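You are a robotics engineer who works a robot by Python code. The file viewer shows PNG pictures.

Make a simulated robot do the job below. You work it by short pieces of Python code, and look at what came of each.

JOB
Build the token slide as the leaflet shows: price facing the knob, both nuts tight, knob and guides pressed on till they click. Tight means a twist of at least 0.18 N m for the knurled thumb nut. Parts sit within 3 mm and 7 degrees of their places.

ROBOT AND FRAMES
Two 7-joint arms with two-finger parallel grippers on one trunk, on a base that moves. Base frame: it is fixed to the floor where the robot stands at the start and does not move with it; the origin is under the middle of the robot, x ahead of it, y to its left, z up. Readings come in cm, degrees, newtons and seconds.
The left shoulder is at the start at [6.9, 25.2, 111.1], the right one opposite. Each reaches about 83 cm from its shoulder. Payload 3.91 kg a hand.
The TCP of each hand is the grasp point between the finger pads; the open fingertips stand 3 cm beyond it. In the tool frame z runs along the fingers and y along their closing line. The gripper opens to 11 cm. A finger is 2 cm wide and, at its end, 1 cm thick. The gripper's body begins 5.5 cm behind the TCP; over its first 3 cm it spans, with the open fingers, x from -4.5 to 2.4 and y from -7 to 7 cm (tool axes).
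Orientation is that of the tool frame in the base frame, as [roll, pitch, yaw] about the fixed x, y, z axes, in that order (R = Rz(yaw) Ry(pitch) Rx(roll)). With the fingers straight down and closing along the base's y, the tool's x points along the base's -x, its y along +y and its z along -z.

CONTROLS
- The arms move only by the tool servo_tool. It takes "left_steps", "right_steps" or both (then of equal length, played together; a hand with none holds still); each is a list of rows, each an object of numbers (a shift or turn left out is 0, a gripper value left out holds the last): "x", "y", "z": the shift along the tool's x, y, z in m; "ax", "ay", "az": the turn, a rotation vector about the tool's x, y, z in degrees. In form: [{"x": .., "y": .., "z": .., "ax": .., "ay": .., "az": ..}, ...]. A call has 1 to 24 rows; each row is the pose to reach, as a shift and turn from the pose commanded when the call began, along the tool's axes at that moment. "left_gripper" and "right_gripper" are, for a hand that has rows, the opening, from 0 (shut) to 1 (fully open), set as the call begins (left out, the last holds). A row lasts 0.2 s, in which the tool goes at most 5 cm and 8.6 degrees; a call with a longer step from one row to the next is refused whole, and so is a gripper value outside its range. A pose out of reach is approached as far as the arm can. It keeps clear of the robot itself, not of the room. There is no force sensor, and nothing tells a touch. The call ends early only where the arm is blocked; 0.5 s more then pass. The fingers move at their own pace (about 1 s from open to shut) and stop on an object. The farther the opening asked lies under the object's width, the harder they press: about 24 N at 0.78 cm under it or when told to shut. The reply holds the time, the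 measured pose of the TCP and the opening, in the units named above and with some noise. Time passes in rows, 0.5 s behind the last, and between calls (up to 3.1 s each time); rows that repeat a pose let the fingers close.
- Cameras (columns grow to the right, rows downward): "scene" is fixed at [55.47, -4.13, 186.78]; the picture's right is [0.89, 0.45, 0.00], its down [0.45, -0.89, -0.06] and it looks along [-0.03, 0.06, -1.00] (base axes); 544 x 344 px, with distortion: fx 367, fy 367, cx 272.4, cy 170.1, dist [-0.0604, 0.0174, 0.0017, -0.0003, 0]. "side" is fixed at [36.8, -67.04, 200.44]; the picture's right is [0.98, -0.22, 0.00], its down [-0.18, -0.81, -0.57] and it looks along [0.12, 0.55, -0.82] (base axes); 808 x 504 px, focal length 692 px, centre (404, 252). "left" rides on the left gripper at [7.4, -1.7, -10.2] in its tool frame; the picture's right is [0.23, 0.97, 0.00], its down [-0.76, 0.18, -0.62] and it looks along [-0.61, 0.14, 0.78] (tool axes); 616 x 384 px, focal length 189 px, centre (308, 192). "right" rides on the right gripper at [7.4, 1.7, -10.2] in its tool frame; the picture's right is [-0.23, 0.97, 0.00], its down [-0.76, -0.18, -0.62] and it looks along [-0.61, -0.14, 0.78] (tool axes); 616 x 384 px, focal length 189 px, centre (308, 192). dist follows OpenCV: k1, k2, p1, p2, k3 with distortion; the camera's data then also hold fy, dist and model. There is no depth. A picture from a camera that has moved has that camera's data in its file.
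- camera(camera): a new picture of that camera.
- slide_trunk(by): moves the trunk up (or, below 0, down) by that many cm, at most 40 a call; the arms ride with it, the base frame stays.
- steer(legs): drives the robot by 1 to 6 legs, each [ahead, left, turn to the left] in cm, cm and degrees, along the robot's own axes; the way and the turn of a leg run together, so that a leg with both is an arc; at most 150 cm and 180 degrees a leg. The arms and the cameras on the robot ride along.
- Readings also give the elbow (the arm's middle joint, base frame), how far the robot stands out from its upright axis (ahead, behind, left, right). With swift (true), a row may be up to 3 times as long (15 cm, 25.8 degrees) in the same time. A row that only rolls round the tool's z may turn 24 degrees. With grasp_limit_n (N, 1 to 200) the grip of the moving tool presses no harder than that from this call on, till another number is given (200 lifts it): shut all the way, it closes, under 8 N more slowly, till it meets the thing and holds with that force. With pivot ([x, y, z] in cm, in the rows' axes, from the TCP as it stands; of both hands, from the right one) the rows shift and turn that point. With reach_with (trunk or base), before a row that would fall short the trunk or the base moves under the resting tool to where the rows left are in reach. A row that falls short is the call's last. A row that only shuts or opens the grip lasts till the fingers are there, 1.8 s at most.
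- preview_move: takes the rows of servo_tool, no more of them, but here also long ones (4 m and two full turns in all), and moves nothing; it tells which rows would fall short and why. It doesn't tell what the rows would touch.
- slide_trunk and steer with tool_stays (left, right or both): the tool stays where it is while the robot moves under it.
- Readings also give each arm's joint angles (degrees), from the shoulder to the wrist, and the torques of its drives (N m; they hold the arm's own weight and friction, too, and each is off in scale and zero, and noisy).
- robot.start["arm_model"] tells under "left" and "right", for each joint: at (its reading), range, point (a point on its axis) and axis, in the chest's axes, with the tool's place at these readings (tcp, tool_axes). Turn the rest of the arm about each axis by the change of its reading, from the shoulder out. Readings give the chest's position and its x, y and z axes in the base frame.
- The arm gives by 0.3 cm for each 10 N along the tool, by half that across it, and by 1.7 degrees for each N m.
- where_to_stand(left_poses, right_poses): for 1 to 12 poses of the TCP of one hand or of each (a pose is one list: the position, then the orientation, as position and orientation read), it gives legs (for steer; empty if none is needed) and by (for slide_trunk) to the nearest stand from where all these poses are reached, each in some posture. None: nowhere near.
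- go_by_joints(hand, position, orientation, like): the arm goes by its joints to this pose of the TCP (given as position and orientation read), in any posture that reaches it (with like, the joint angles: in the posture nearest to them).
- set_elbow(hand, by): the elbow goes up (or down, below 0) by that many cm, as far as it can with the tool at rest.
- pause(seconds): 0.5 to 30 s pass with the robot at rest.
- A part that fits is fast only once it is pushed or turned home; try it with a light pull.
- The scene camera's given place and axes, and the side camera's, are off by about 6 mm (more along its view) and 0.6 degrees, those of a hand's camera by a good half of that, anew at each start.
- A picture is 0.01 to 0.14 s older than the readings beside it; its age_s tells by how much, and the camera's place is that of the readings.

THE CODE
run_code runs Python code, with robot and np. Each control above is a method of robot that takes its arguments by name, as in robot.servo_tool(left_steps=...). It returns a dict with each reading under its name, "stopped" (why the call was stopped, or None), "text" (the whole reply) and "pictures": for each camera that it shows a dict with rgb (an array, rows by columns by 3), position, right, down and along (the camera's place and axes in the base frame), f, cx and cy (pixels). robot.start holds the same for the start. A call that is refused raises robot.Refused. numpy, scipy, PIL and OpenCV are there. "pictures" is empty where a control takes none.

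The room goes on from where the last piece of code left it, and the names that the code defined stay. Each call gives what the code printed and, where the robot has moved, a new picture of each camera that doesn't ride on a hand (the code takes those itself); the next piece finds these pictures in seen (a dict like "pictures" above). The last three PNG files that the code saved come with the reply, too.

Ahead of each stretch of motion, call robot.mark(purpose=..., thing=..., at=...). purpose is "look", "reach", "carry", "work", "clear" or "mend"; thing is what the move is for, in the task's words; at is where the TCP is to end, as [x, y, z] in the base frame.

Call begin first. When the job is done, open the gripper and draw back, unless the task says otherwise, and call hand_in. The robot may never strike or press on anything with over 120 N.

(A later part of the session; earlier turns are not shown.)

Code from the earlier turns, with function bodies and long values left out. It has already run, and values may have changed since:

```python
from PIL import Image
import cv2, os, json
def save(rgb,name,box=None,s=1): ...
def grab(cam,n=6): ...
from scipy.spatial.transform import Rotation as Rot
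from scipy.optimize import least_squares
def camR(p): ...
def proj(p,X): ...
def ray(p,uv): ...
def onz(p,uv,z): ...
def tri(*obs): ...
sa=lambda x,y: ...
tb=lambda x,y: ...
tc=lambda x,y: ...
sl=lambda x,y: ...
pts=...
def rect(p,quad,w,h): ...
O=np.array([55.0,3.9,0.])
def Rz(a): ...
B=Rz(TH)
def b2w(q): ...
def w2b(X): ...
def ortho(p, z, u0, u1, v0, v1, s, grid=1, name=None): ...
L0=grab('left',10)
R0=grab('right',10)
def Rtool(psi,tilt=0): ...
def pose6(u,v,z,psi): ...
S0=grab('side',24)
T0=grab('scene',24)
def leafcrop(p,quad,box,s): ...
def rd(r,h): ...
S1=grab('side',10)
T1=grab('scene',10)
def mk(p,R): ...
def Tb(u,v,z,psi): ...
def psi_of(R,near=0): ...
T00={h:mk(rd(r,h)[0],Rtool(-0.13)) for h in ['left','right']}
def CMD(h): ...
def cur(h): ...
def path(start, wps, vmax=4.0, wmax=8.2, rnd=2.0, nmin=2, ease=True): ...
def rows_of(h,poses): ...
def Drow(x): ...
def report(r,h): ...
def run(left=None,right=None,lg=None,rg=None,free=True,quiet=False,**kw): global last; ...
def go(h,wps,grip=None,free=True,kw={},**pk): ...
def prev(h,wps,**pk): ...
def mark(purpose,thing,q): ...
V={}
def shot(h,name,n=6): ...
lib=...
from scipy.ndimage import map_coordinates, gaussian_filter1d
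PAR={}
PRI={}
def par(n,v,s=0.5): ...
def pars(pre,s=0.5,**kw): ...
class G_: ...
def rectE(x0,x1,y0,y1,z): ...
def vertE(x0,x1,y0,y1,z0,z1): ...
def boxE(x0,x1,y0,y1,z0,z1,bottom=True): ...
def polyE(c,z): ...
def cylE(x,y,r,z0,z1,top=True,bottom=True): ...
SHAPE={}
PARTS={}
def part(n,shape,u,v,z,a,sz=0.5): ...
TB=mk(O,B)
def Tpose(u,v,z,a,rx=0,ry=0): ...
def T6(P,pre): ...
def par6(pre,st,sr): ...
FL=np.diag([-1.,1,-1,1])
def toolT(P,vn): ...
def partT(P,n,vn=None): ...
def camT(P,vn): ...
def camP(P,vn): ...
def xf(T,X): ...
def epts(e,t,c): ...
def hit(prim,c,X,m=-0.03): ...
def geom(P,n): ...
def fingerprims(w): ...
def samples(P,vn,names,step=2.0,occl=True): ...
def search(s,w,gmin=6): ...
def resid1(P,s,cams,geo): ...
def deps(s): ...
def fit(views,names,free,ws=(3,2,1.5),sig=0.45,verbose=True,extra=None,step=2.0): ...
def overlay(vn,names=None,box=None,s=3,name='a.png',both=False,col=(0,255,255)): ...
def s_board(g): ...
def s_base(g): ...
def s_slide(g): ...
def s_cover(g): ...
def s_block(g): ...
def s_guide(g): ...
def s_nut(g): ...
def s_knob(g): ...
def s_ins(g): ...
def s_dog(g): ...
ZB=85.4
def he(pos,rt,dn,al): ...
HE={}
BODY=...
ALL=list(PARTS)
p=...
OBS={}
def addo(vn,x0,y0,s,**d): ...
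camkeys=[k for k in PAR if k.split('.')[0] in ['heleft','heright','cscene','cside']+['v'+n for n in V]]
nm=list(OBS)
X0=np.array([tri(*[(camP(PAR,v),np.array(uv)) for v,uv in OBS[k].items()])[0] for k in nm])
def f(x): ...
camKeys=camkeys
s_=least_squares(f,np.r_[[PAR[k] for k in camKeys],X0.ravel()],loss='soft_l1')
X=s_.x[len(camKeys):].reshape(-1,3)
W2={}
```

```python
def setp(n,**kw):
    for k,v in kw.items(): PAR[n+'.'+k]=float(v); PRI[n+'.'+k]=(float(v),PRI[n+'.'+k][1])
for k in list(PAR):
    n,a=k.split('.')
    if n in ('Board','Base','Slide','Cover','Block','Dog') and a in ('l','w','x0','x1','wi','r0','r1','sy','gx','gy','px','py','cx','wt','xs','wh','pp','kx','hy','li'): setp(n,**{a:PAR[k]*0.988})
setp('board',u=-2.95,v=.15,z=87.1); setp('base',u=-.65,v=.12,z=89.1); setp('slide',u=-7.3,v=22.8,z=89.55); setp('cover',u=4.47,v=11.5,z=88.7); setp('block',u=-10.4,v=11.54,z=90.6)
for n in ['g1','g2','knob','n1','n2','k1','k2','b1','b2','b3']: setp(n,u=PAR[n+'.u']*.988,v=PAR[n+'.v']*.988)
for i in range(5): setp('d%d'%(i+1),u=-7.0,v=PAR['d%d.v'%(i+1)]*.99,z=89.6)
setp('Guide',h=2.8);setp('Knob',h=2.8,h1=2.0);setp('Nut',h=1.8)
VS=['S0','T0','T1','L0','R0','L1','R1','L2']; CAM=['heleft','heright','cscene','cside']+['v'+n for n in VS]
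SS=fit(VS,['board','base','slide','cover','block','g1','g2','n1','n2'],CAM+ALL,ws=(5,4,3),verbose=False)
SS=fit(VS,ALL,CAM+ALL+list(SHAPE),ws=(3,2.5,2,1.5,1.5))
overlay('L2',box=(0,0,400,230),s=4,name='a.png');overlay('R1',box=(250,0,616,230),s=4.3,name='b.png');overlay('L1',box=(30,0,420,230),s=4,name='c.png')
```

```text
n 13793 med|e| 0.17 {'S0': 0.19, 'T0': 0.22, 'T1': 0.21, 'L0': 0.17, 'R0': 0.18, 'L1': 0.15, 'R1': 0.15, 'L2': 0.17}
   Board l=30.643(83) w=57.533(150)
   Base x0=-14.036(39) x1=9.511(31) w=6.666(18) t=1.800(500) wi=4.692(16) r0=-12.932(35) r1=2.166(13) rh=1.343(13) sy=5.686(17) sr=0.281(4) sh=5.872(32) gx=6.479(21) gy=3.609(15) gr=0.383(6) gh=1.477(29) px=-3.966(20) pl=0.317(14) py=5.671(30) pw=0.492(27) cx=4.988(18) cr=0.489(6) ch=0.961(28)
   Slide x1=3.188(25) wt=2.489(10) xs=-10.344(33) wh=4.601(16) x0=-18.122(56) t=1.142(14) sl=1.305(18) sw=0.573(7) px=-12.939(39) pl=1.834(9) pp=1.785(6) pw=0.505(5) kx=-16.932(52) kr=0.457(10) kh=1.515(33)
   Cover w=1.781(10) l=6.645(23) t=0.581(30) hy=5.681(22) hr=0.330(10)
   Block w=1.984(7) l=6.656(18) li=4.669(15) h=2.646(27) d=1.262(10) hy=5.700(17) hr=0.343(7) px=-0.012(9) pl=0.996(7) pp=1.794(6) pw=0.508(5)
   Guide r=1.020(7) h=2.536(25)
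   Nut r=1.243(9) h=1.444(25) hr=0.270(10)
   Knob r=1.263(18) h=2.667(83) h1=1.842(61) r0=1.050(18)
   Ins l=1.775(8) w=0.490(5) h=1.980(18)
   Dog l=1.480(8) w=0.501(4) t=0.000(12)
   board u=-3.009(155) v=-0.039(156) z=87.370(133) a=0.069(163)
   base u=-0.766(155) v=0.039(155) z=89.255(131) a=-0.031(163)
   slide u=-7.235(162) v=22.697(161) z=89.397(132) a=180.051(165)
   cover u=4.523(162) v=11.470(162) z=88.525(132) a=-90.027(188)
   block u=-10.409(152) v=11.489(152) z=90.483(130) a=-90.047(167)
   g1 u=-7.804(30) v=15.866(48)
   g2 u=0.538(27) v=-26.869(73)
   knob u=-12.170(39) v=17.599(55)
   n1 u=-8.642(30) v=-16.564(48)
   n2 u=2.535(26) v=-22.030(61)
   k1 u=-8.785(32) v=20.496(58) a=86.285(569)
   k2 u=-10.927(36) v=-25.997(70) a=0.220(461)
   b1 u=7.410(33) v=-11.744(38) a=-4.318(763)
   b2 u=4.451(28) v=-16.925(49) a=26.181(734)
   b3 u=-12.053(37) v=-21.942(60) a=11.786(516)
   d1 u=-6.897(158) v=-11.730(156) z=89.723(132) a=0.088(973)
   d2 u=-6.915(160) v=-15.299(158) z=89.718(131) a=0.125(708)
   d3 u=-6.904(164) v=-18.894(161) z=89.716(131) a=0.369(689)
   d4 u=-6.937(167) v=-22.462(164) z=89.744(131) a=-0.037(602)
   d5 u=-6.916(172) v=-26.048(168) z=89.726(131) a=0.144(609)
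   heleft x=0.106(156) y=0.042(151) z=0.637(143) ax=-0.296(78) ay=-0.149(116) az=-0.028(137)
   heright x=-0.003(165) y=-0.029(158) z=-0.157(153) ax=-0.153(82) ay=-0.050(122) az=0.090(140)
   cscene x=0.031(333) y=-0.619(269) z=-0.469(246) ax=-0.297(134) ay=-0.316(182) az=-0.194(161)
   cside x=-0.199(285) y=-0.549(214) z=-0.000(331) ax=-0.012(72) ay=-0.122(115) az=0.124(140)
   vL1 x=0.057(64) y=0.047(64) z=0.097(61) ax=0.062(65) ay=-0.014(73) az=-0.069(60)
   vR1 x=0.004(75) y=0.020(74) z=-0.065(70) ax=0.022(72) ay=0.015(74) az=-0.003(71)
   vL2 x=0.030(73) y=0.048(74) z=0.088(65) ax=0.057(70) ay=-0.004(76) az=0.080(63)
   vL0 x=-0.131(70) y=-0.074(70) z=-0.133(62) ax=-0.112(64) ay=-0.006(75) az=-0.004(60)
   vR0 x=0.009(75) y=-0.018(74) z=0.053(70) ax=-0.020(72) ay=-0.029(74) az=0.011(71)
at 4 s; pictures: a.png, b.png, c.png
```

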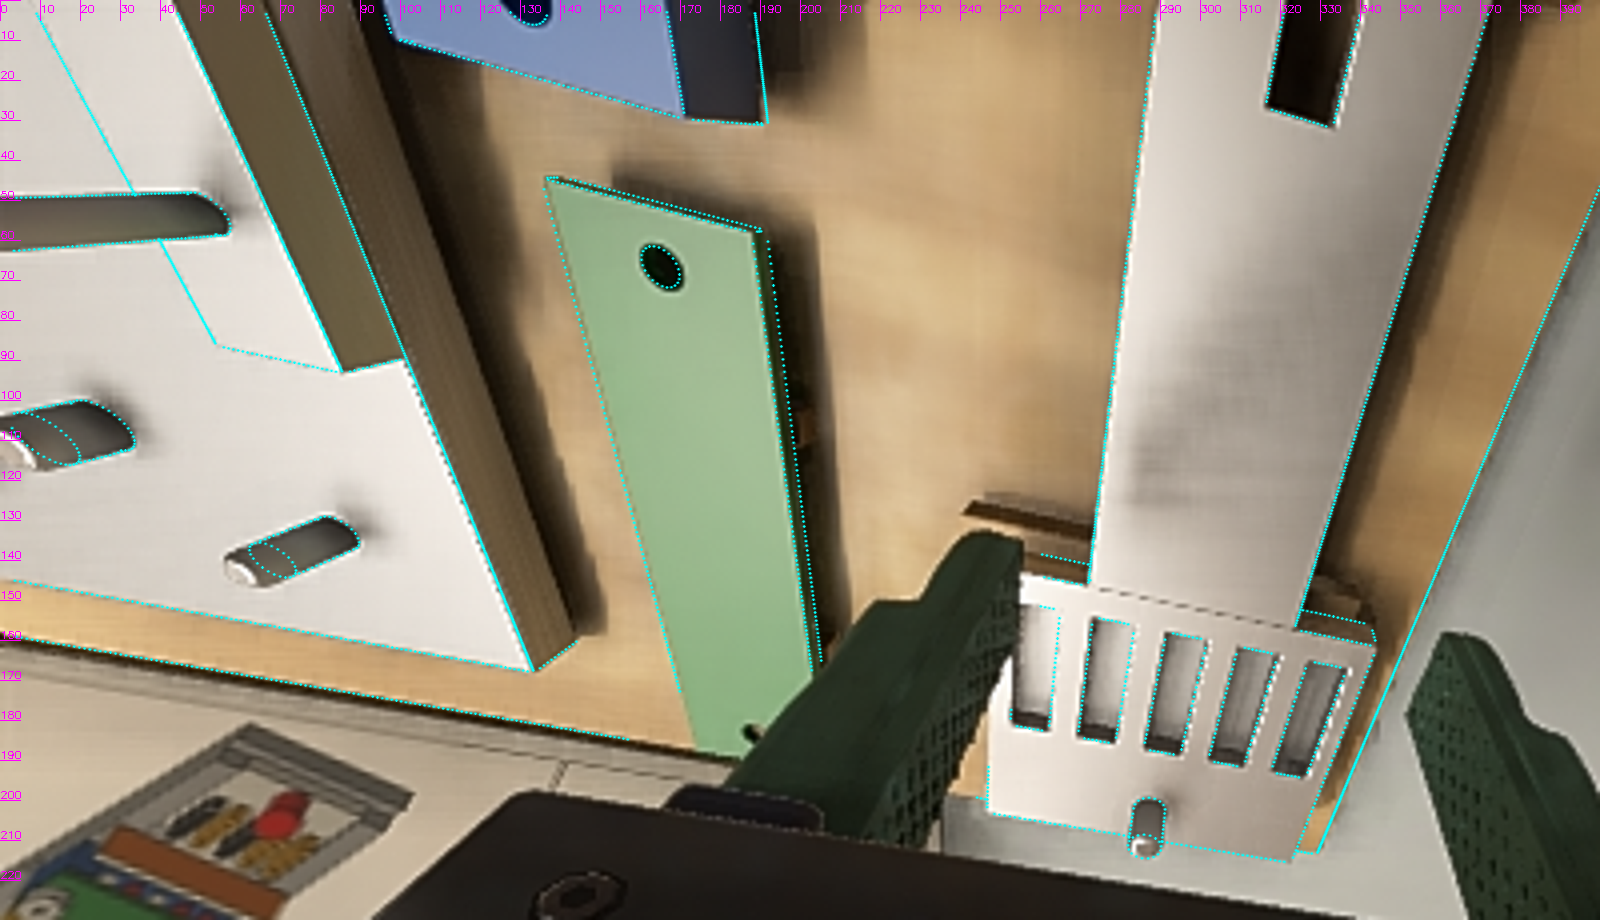

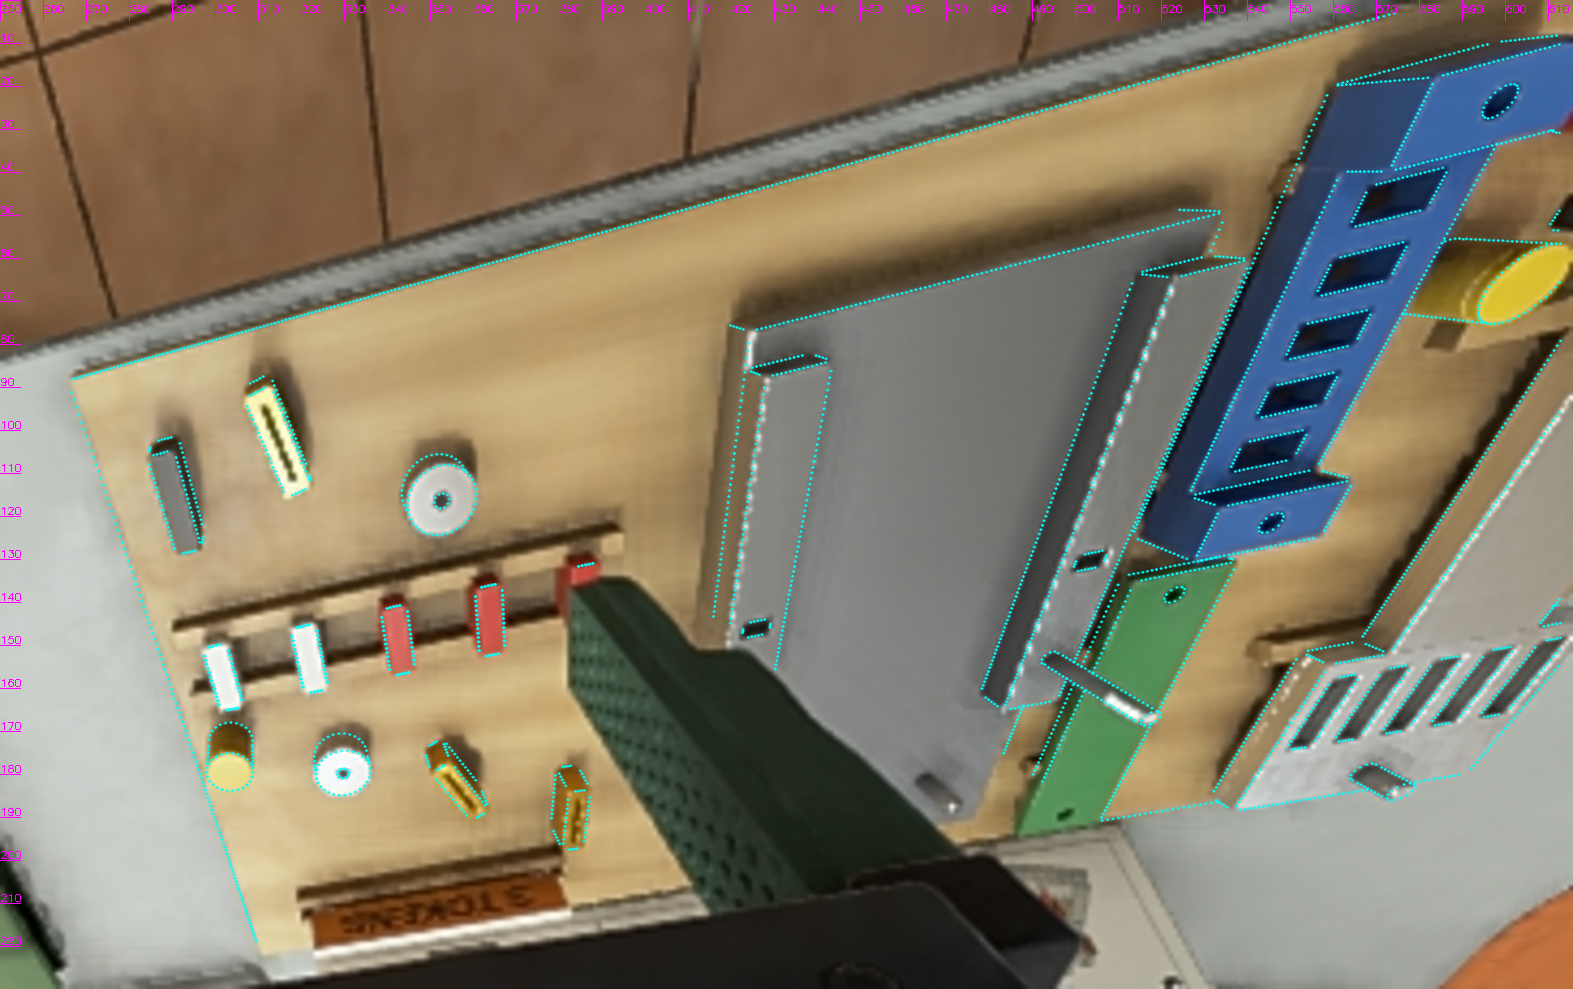

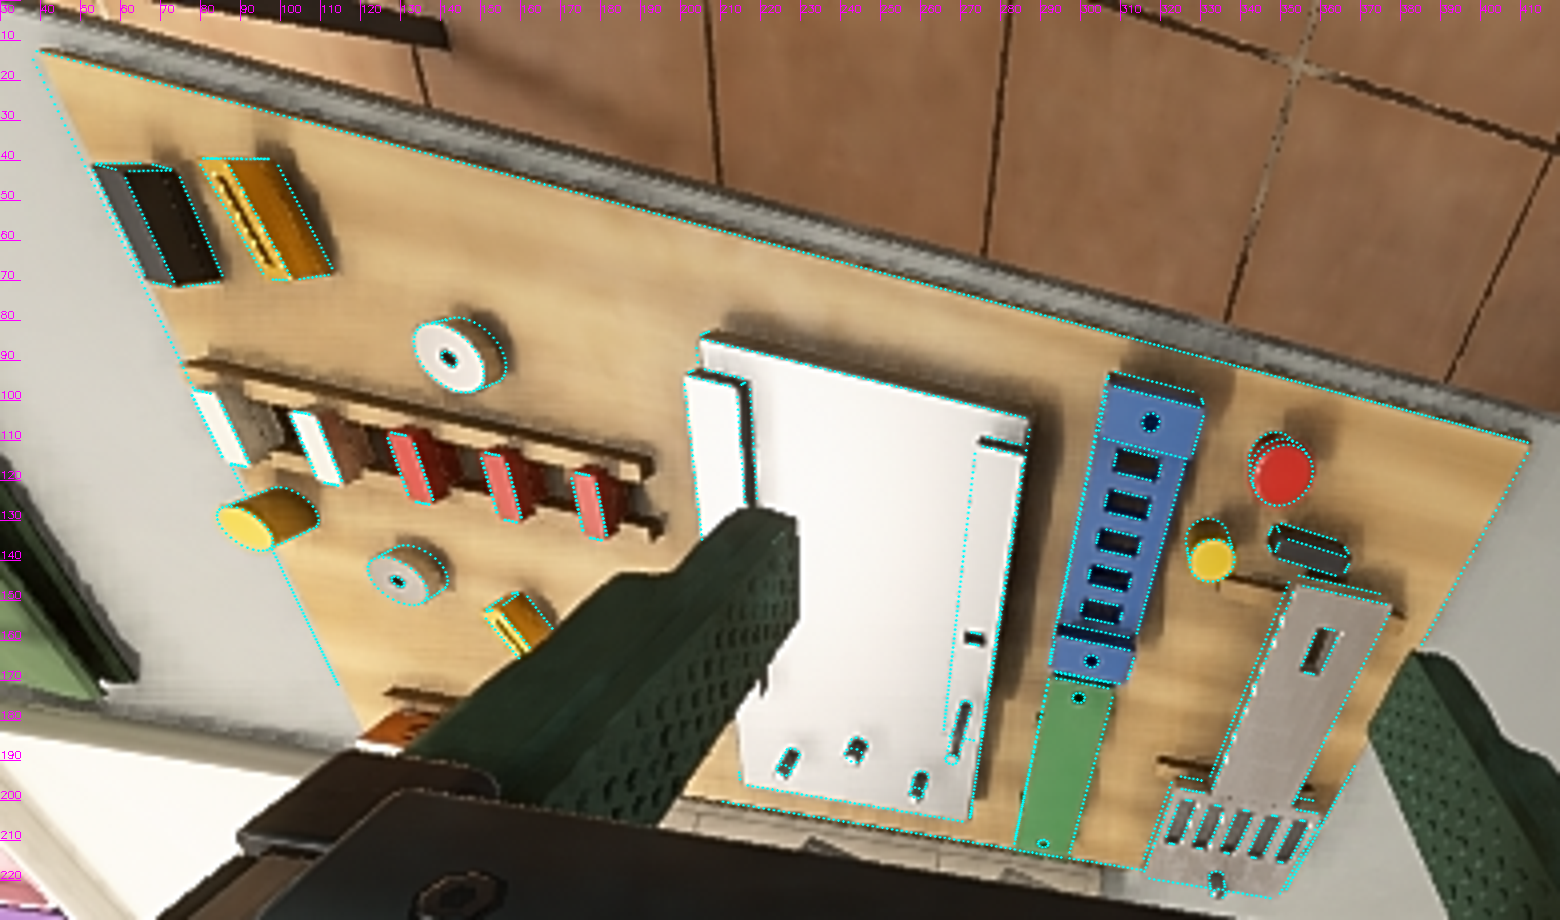

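```python
def zoomf(vn,box,s,tips=3.0):
    p=camP(PAR,vn); T=toolT(PAR,vn)@FL; w=V[vn]['w']
    im=np.array(Image.fromarray((255*(p['rgb']/255.)**0.6).astype(np.uint8)).crop(box).resize((int((box[2]-box[0])*s),int((box[3]-box[1])*s)),Image.BICUBIC))
    for sg in (1,-1):
        y=sorted([sg*w/2,sg*(w/2+1)])
        for e in rectE(-1,1,*y,-tips)+vertE(-1,1,*y,-tips,3):
            for a in (proj(p,xf(T,epts(e,np.linspace(0,1,25),None)))-box[:2])*s: cv2.circle(im,(int(a[0]),int(a[1])),1,(255,0,255),-1)
    return im
save(zoomf('L2',(170,115,440,245),6),'a.png'); save(zoomf('L1',(130,110,470,255),4.7),'b.png'); save(zoomf('R1',(160,115,490,255),4.8),'c.png')
```

```text
at 4 s; pictures: a.png, b.png, c.png
```

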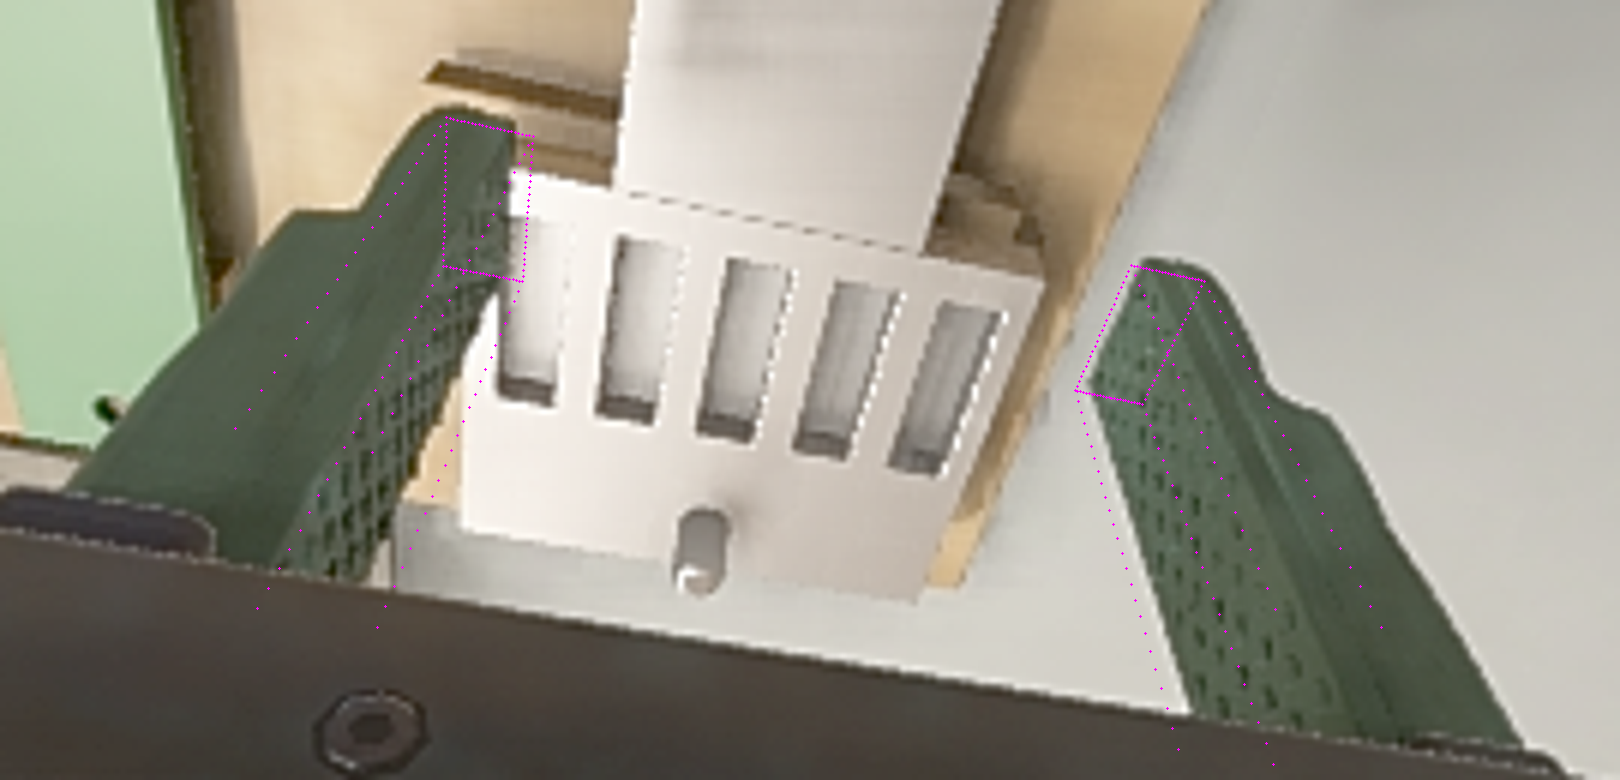

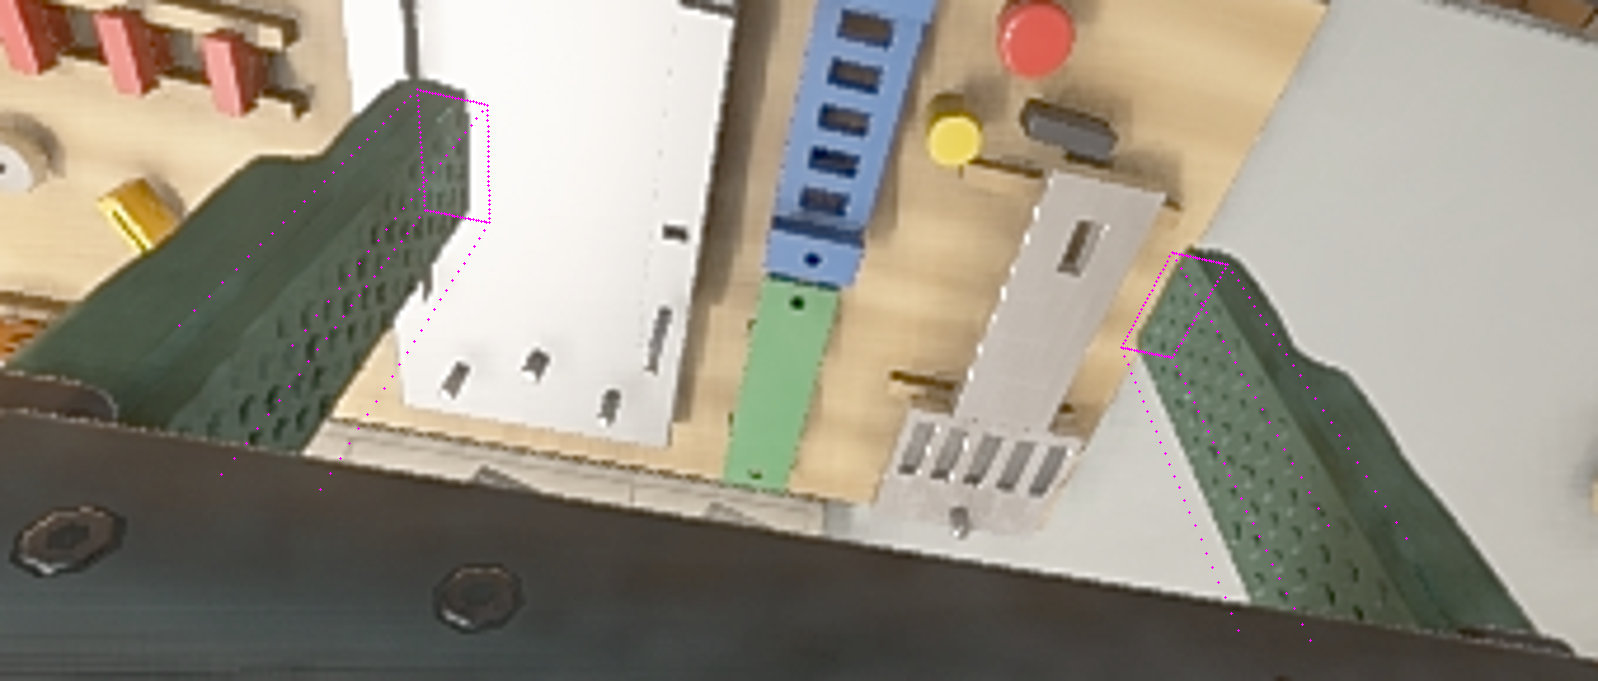

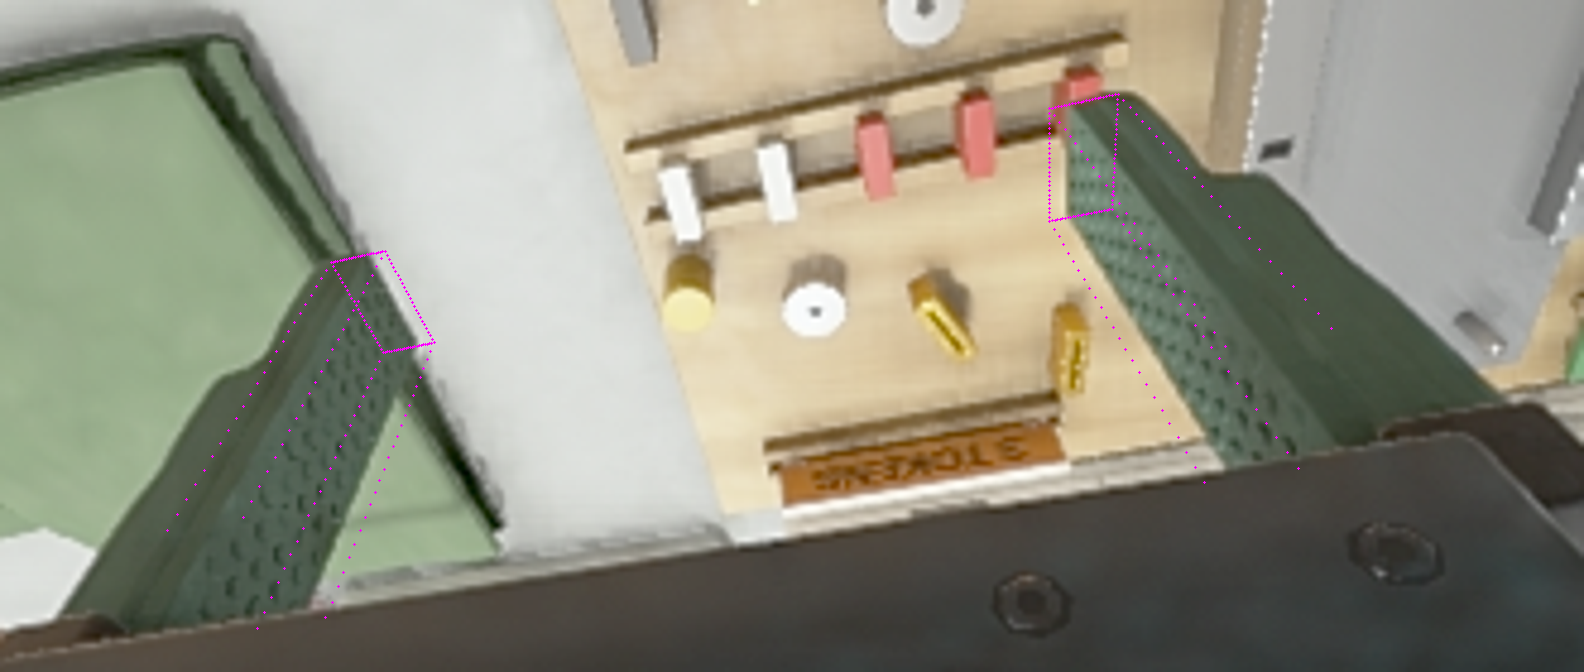

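```python
def s_fing(g):  # origin: inner face; finger body towards +y
    return [('L',(-g.hx+.15,g.d,-g.tip),(g.hx-.15,g.d,-g.tip)),('L',(g.hx,g.d,-g.tip+.2),(g.hx+g.tp,g.d,1.5)),('L',(-g.hx,.1,-g.tip),(-g.hx,.55,-g.tip))],[]
SHAPE['fing']=s_fing; par('fing.hx',1.0,.1); par('fing.d',0,.1); par('fing.tip',3.0,.03); par('fing.tp',0,.1)
_partT=partT
def partT(P,n,vn=None):
    if n in ('fA','fB'):
        s=1 if n=='fA' else -1; return toolT(P,vn)@FL@mk([0,s*V[vn]['w']/2,0],np.diag([1.,s,1]))
    return _partT(P,n,vn)
for n in ('fA','fB'): PARTS[n]=dict(shape='fing',on=None)
for n in V:
    if 'hand' in V[n]: V[n]['parts']=list(ALL)+['fA','fB']
def s_base(g):
    E=boxE(g.x0,g.x1,-g.w,g.w,-g.t,0,bottom=False); Pm=[('B',g.x0,g.x1,-g.w,g.w,-g.t,0)]
    for s in (1,-1):
        y=sorted([s*g.wi,s*g.w]); E+=boxE(g.r0,g.r1,*y,0,g.rh,bottom=False); Pm.append(('B',g.r0,g.r1,*y,0,g.rh))
        E+=[('L',(g.r0,s*g.wi,0),(g.r1,s*g.wi,0)),('L',(g.r0,y[0],0),(g.r0,y[1],0)),('L',(g.r1,y[0],0),(g.r1,y[1],0))]
        E+=cylE(0,s*g.sy,g.sr,g.rh,g.sh,top=False); Pm.append(('C',0,s*g.sy,g.sr,g.rh,g.sh))
        E+=cylE(g.gx,s*g.gy,g.gr,0,g.gh,top=False); Pm.append(('C',g.gx,s*g.gy,g.gr,0,g.gh))
        E+=rectE(g.px-g.pl,g.px+g.pl,s*g.py-g.pw,s*g.py+g.pw,g.rh)
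    E+=cylE(g.cx,0,g.cr,0,g.ch,top=False); Pm.append(('C',g.cx,0,g.cr,0,g.ch))
    return E,Pm
SHAPE['Base']=s_base
for k,v in (('gh',1.7),('ch',1.4),('sh',5.6)): par('Base.'+k,v,1e-3)
def s_dog(g): return rectE(-g.l,g.l,-g.w,g.w,0),[('B',-g.l,g.l,-g.w,g.w,-.5,0)]
SHAPE['Dog']=s_dog
setp('Cover',t=.4); setp('Block',h=2.4)
PAR['heleft.z']+=.35; PAR['heright.z']+=.4
SS=fit(VS,ALL,CAM[2:4]+CAM[4:]+ALL,ws=(3,2),verbose=False)
SS=fit(VS,ALL+['fA','fB'],CAM+ALL+list(SHAPE),ws=(3,2.5,2,1.5,1.5))
overlay('L2',box=(170,115,440,245),s=6,name='a.png');overlay('R1',box=(160,115,490,255),s=4.8,name='b.png')
```

```text
n 13565 med|e| 0.17 {'S0': 0.18, 'T0': 0.21, 'T1': 0.21, 'L0': 0.17, 'R0': 0.17, 'L1': 0.14, 'R1': 0.14, 'L2': 0.16}
   Board l=30.681(64) w=57.580(112)
   Base x0=-14.054(30) x1=9.523(26) w=6.671(14) t=1.800(500) wi=4.692(14) r0=-12.951(27) r1=2.170(12) rh=1.349(13) sy=5.693(14) sr=0.283(4) gx=6.492(18) gy=3.612(16) gr=0.380(6) px=-3.983(19) pl=0.316(15) py=5.667(34) pw=0.482(32) cx=4.998(16) cr=0.485(6)
   Slide x1=3.192(24) wt=2.492(9) xs=-10.354(28) wh=4.608(13) x0=-18.138(47) t=1.143(13) sl=1.308(18) sw=0.574(7) px=-12.951(32) pl=1.836(8) pp=1.788(5) pw=0.506(5) kx=-16.949(43) kr=0.458(10) kh=1.514(33)
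   Cover w=1.786(7) l=6.647(18) t=0.010(15) hy=5.689(20) hr=0.330(10)
   Block w=1.986(6) l=6.665(14) li=4.674(12) h=2.396(25) d=1.263(10) hy=5.709(14) hr=0.346(7) px=-0.010(9) pl=0.997(6) pp=1.796(5) pw=0.508(5)
   Guide r=1.021(7) h=2.536(25)
   Nut r=1.244(9) h=1.441(25) hr=0.270(10)
   Knob r=1.265(18) h=2.665(83) h1=1.841(61) r0=1.052(18)
   Ins l=1.776(7) w=0.491(5) h=1.984(18)
   Dog l=1.481(11) w=0.501(5) t=0.600(500)
   board u=-2.663(67) v=-0.035(53) z=87.026(88) a=0.058(74)
   base u=-0.418(67) v=0.035(48) z=88.910(86) a=-0.040(74)
   slide u=-6.895(67) v=22.716(63) z=89.063(87) a=180.056(76)
   cover u=4.874(75) v=11.482(55) z=88.183(87) a=-89.998(112)
   block u=-10.071(59) v=11.503(50) z=90.136(84) a=-90.028(84)
   g1 u=-7.816(27) v=15.875(39)
   g2 u=0.530(27) v=-26.893(56)
   knob u=-12.187(33) v=17.610(45)
   n1 u=-8.656(26) v=-16.586(38)
   n2 u=2.527(26) v=-22.053(47)
   k1 u=-8.800(29) v=20.511(46) a=86.238(565)
   k2 u=-10.943(31) v=-26.021(53) a=0.220(463)
   b1 u=7.407(29) v=-11.761(32) a=-3.891(715)
   b2 u=4.446(27) v=-16.947(40) a=26.091(741)
   b3 u=-12.071(31) v=-21.966(47) a=11.744(515)
   d1 u=-6.561(71) v=-11.740(55) z=89.381(91) a=0.052(1341)
   d2 u=-6.585(69) v=-15.314(56) z=89.372(88) a=0.142(968)
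   d3 u=-6.576(70) v=-18.910(61) z=89.368(88) a=0.226(972)
   d4 u=-6.608(70) v=-22.480(65) z=89.400(88) a=-0.000(835)
   d5 u=-6.583(72) v=-26.067(70) z=89.379(88) a=0.107(842)
   heleft x=0.111(20) y=0.140(29) z=1.109(62) ax=-0.295(77) ay=-0.128(76) az=-0.025(48)
   heright x=0.008(24) y=-0.050(30) z=0.364(60) ax=-0.150(81) ay=-0.008(84) az=0.139(55)
   cscene x=0.113(330) y=-0.504(256) z=-0.203(153) ax=-0.273(145) ay=-0.169(191) az=-0.190(69)
   cside x=0.020(204) y=-0.430(177) z=0.273(220) ax=0.020(73) ay=-0.090(87) az=0.118(69)
   vL1 x=0.087(50) y=-0.044(51) z=0.092(50) ax=0.061(61) ay=-0.002(73) az=-0.055(55)
   vR1 x=-0.009(54) y=0.037(62) z=-0.137(51) ax=0.041(66) ay=0.004(74) az=-0.011(64)
   vL2 x=0.045(60) y=-0.022(64) z=0.100(52) ax=0.077(67) ay=-0.005(76) az=0.078(59)
   vL0 x=-0.076(52) y=-0.055(53) z=-0.136(52) ax=-0.104(60) ay=-0.006(75) az=0.014(55)
   vR0 x=0.008(56) y=0.102(59) z=-0.027(50) ax=0.002(65) ay=-0.021(74) az=-0.003(64)
   fing hx=0.959(10) d=0.073(21) tip=2.979(29) tp=-0.005(24)
at 4 s; pictures: a.png, b.png
```

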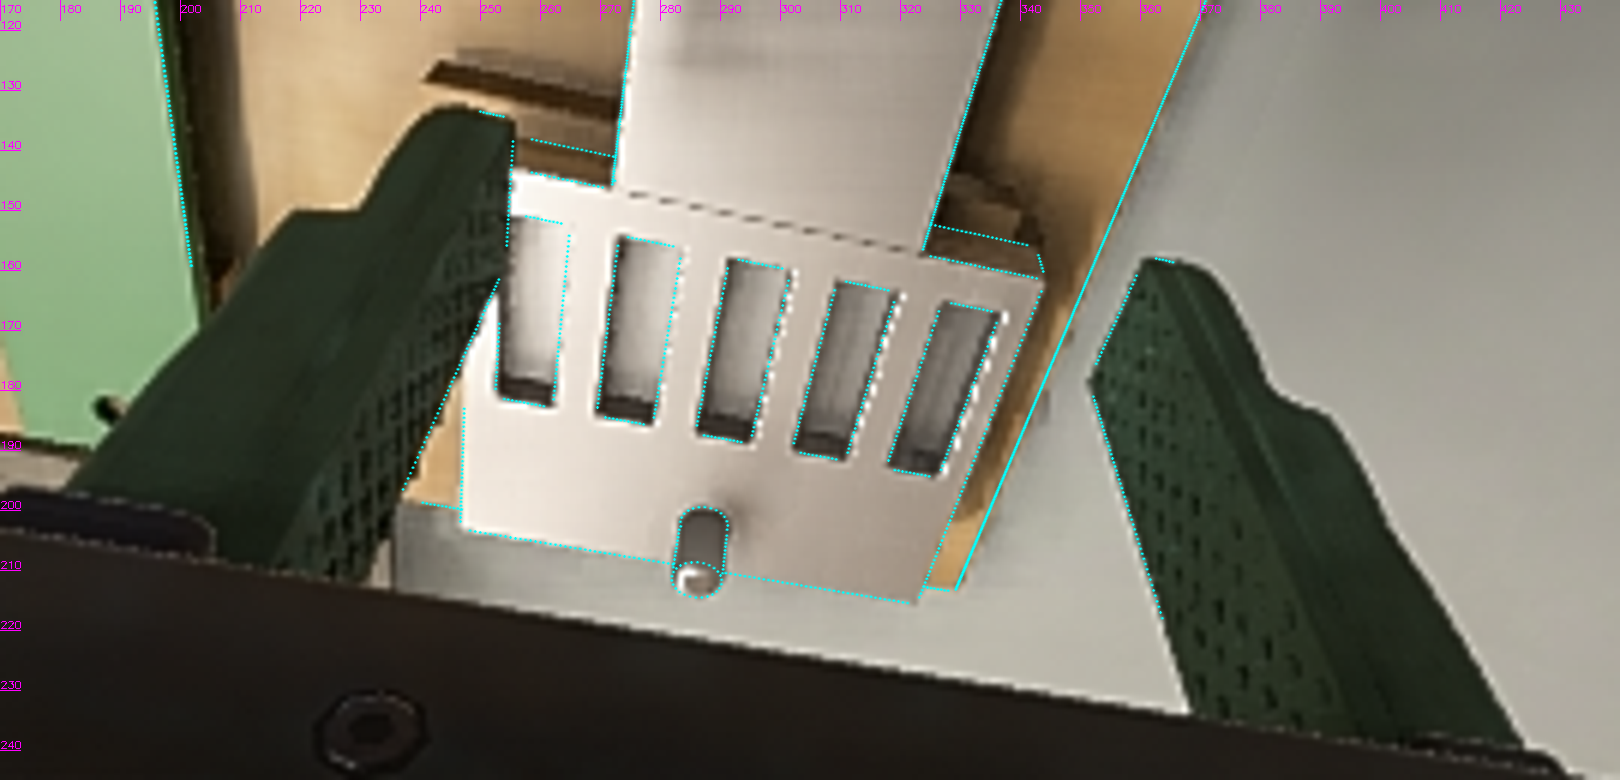

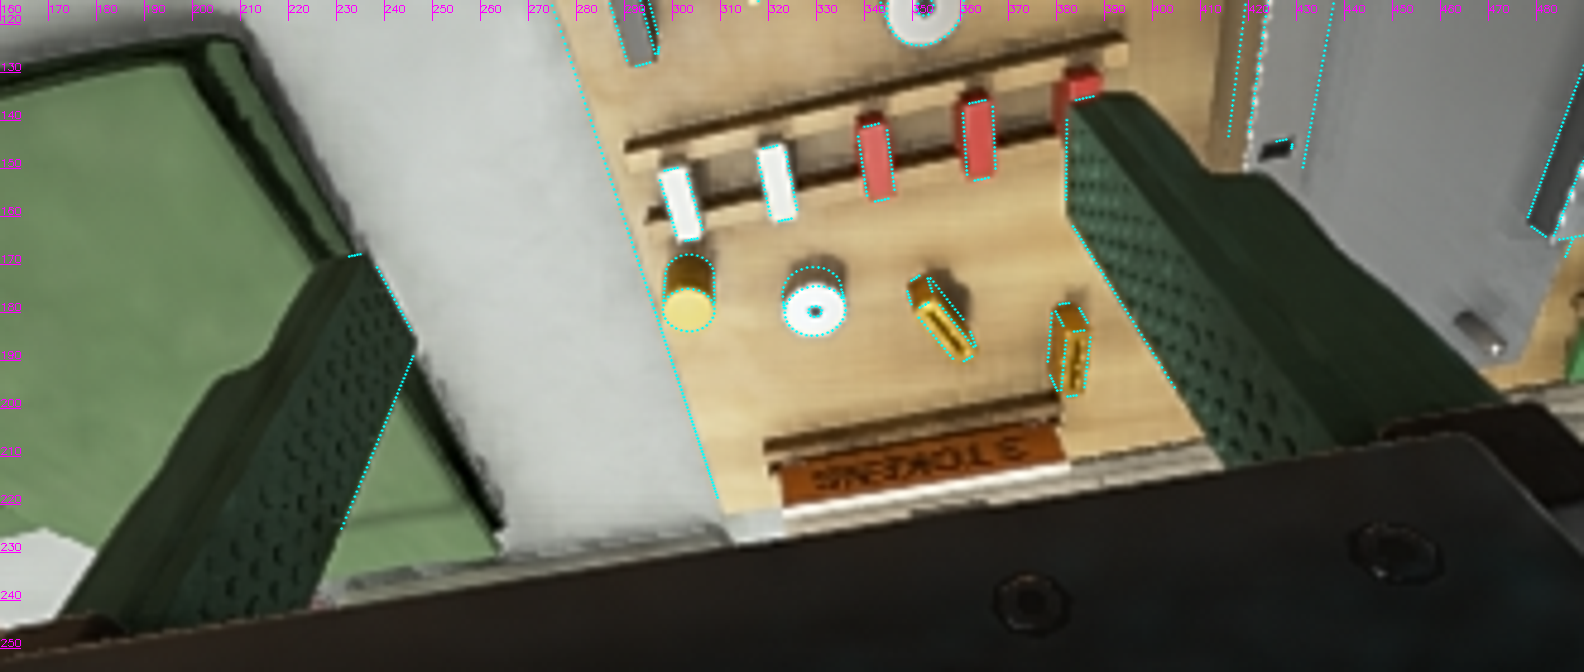

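```python
mark('reach','slide',(2.08,22.72,91.1))
go('left',[(2.08,22.72,93.5,.05),(2.08,22.72,91.1,.05)],vmax=2.2,rnd=1)
p=shot('left','L3')
r=run(left=[cur('left')],lg=0)
p=shot('left','L4')
for n in ('L3','L4'): V[n]['parts']=list(ALL)+['fA','fB']; par6('v'+n,.1,.1)
save(np.vstack([overlay('L3',box=(0,0,500,230),s=3,name=None),overlay('L4',box=(0,0,500,230),s=3,name=None)]),'a.png')
```

```text
left t 5.3 cmd [ 2.08 22.72 91.1   0.05] err [-0.05 -0.17 -0.13] rot [-0.   -0.1  -0.15] w 7.53 
   q [118.4, 44.5, -91.4, 97.1, 89.5, -88.3, 52.6] tq [16.86, 0.24, 9.03, -1.0, 0.21, -0.09, 0.06] elb [-19.  45. 111.]
left t 6.4 cmd [ 2.08 22.72 91.1   0.05] err [-0.04 -0.15 -0.11] rot [ 0.   -0.1  -0.05] w 4.96 
   q [118.4, 44.5, -91.4, 97.1, 89.4, -88.3, 52.6] tq [16.57, 0.11, 8.61, -0.94, 0.21, -0.27, 0.12] elb [-19.  45. 111.]
at 6 s; pictures: scene, side, a.png
```

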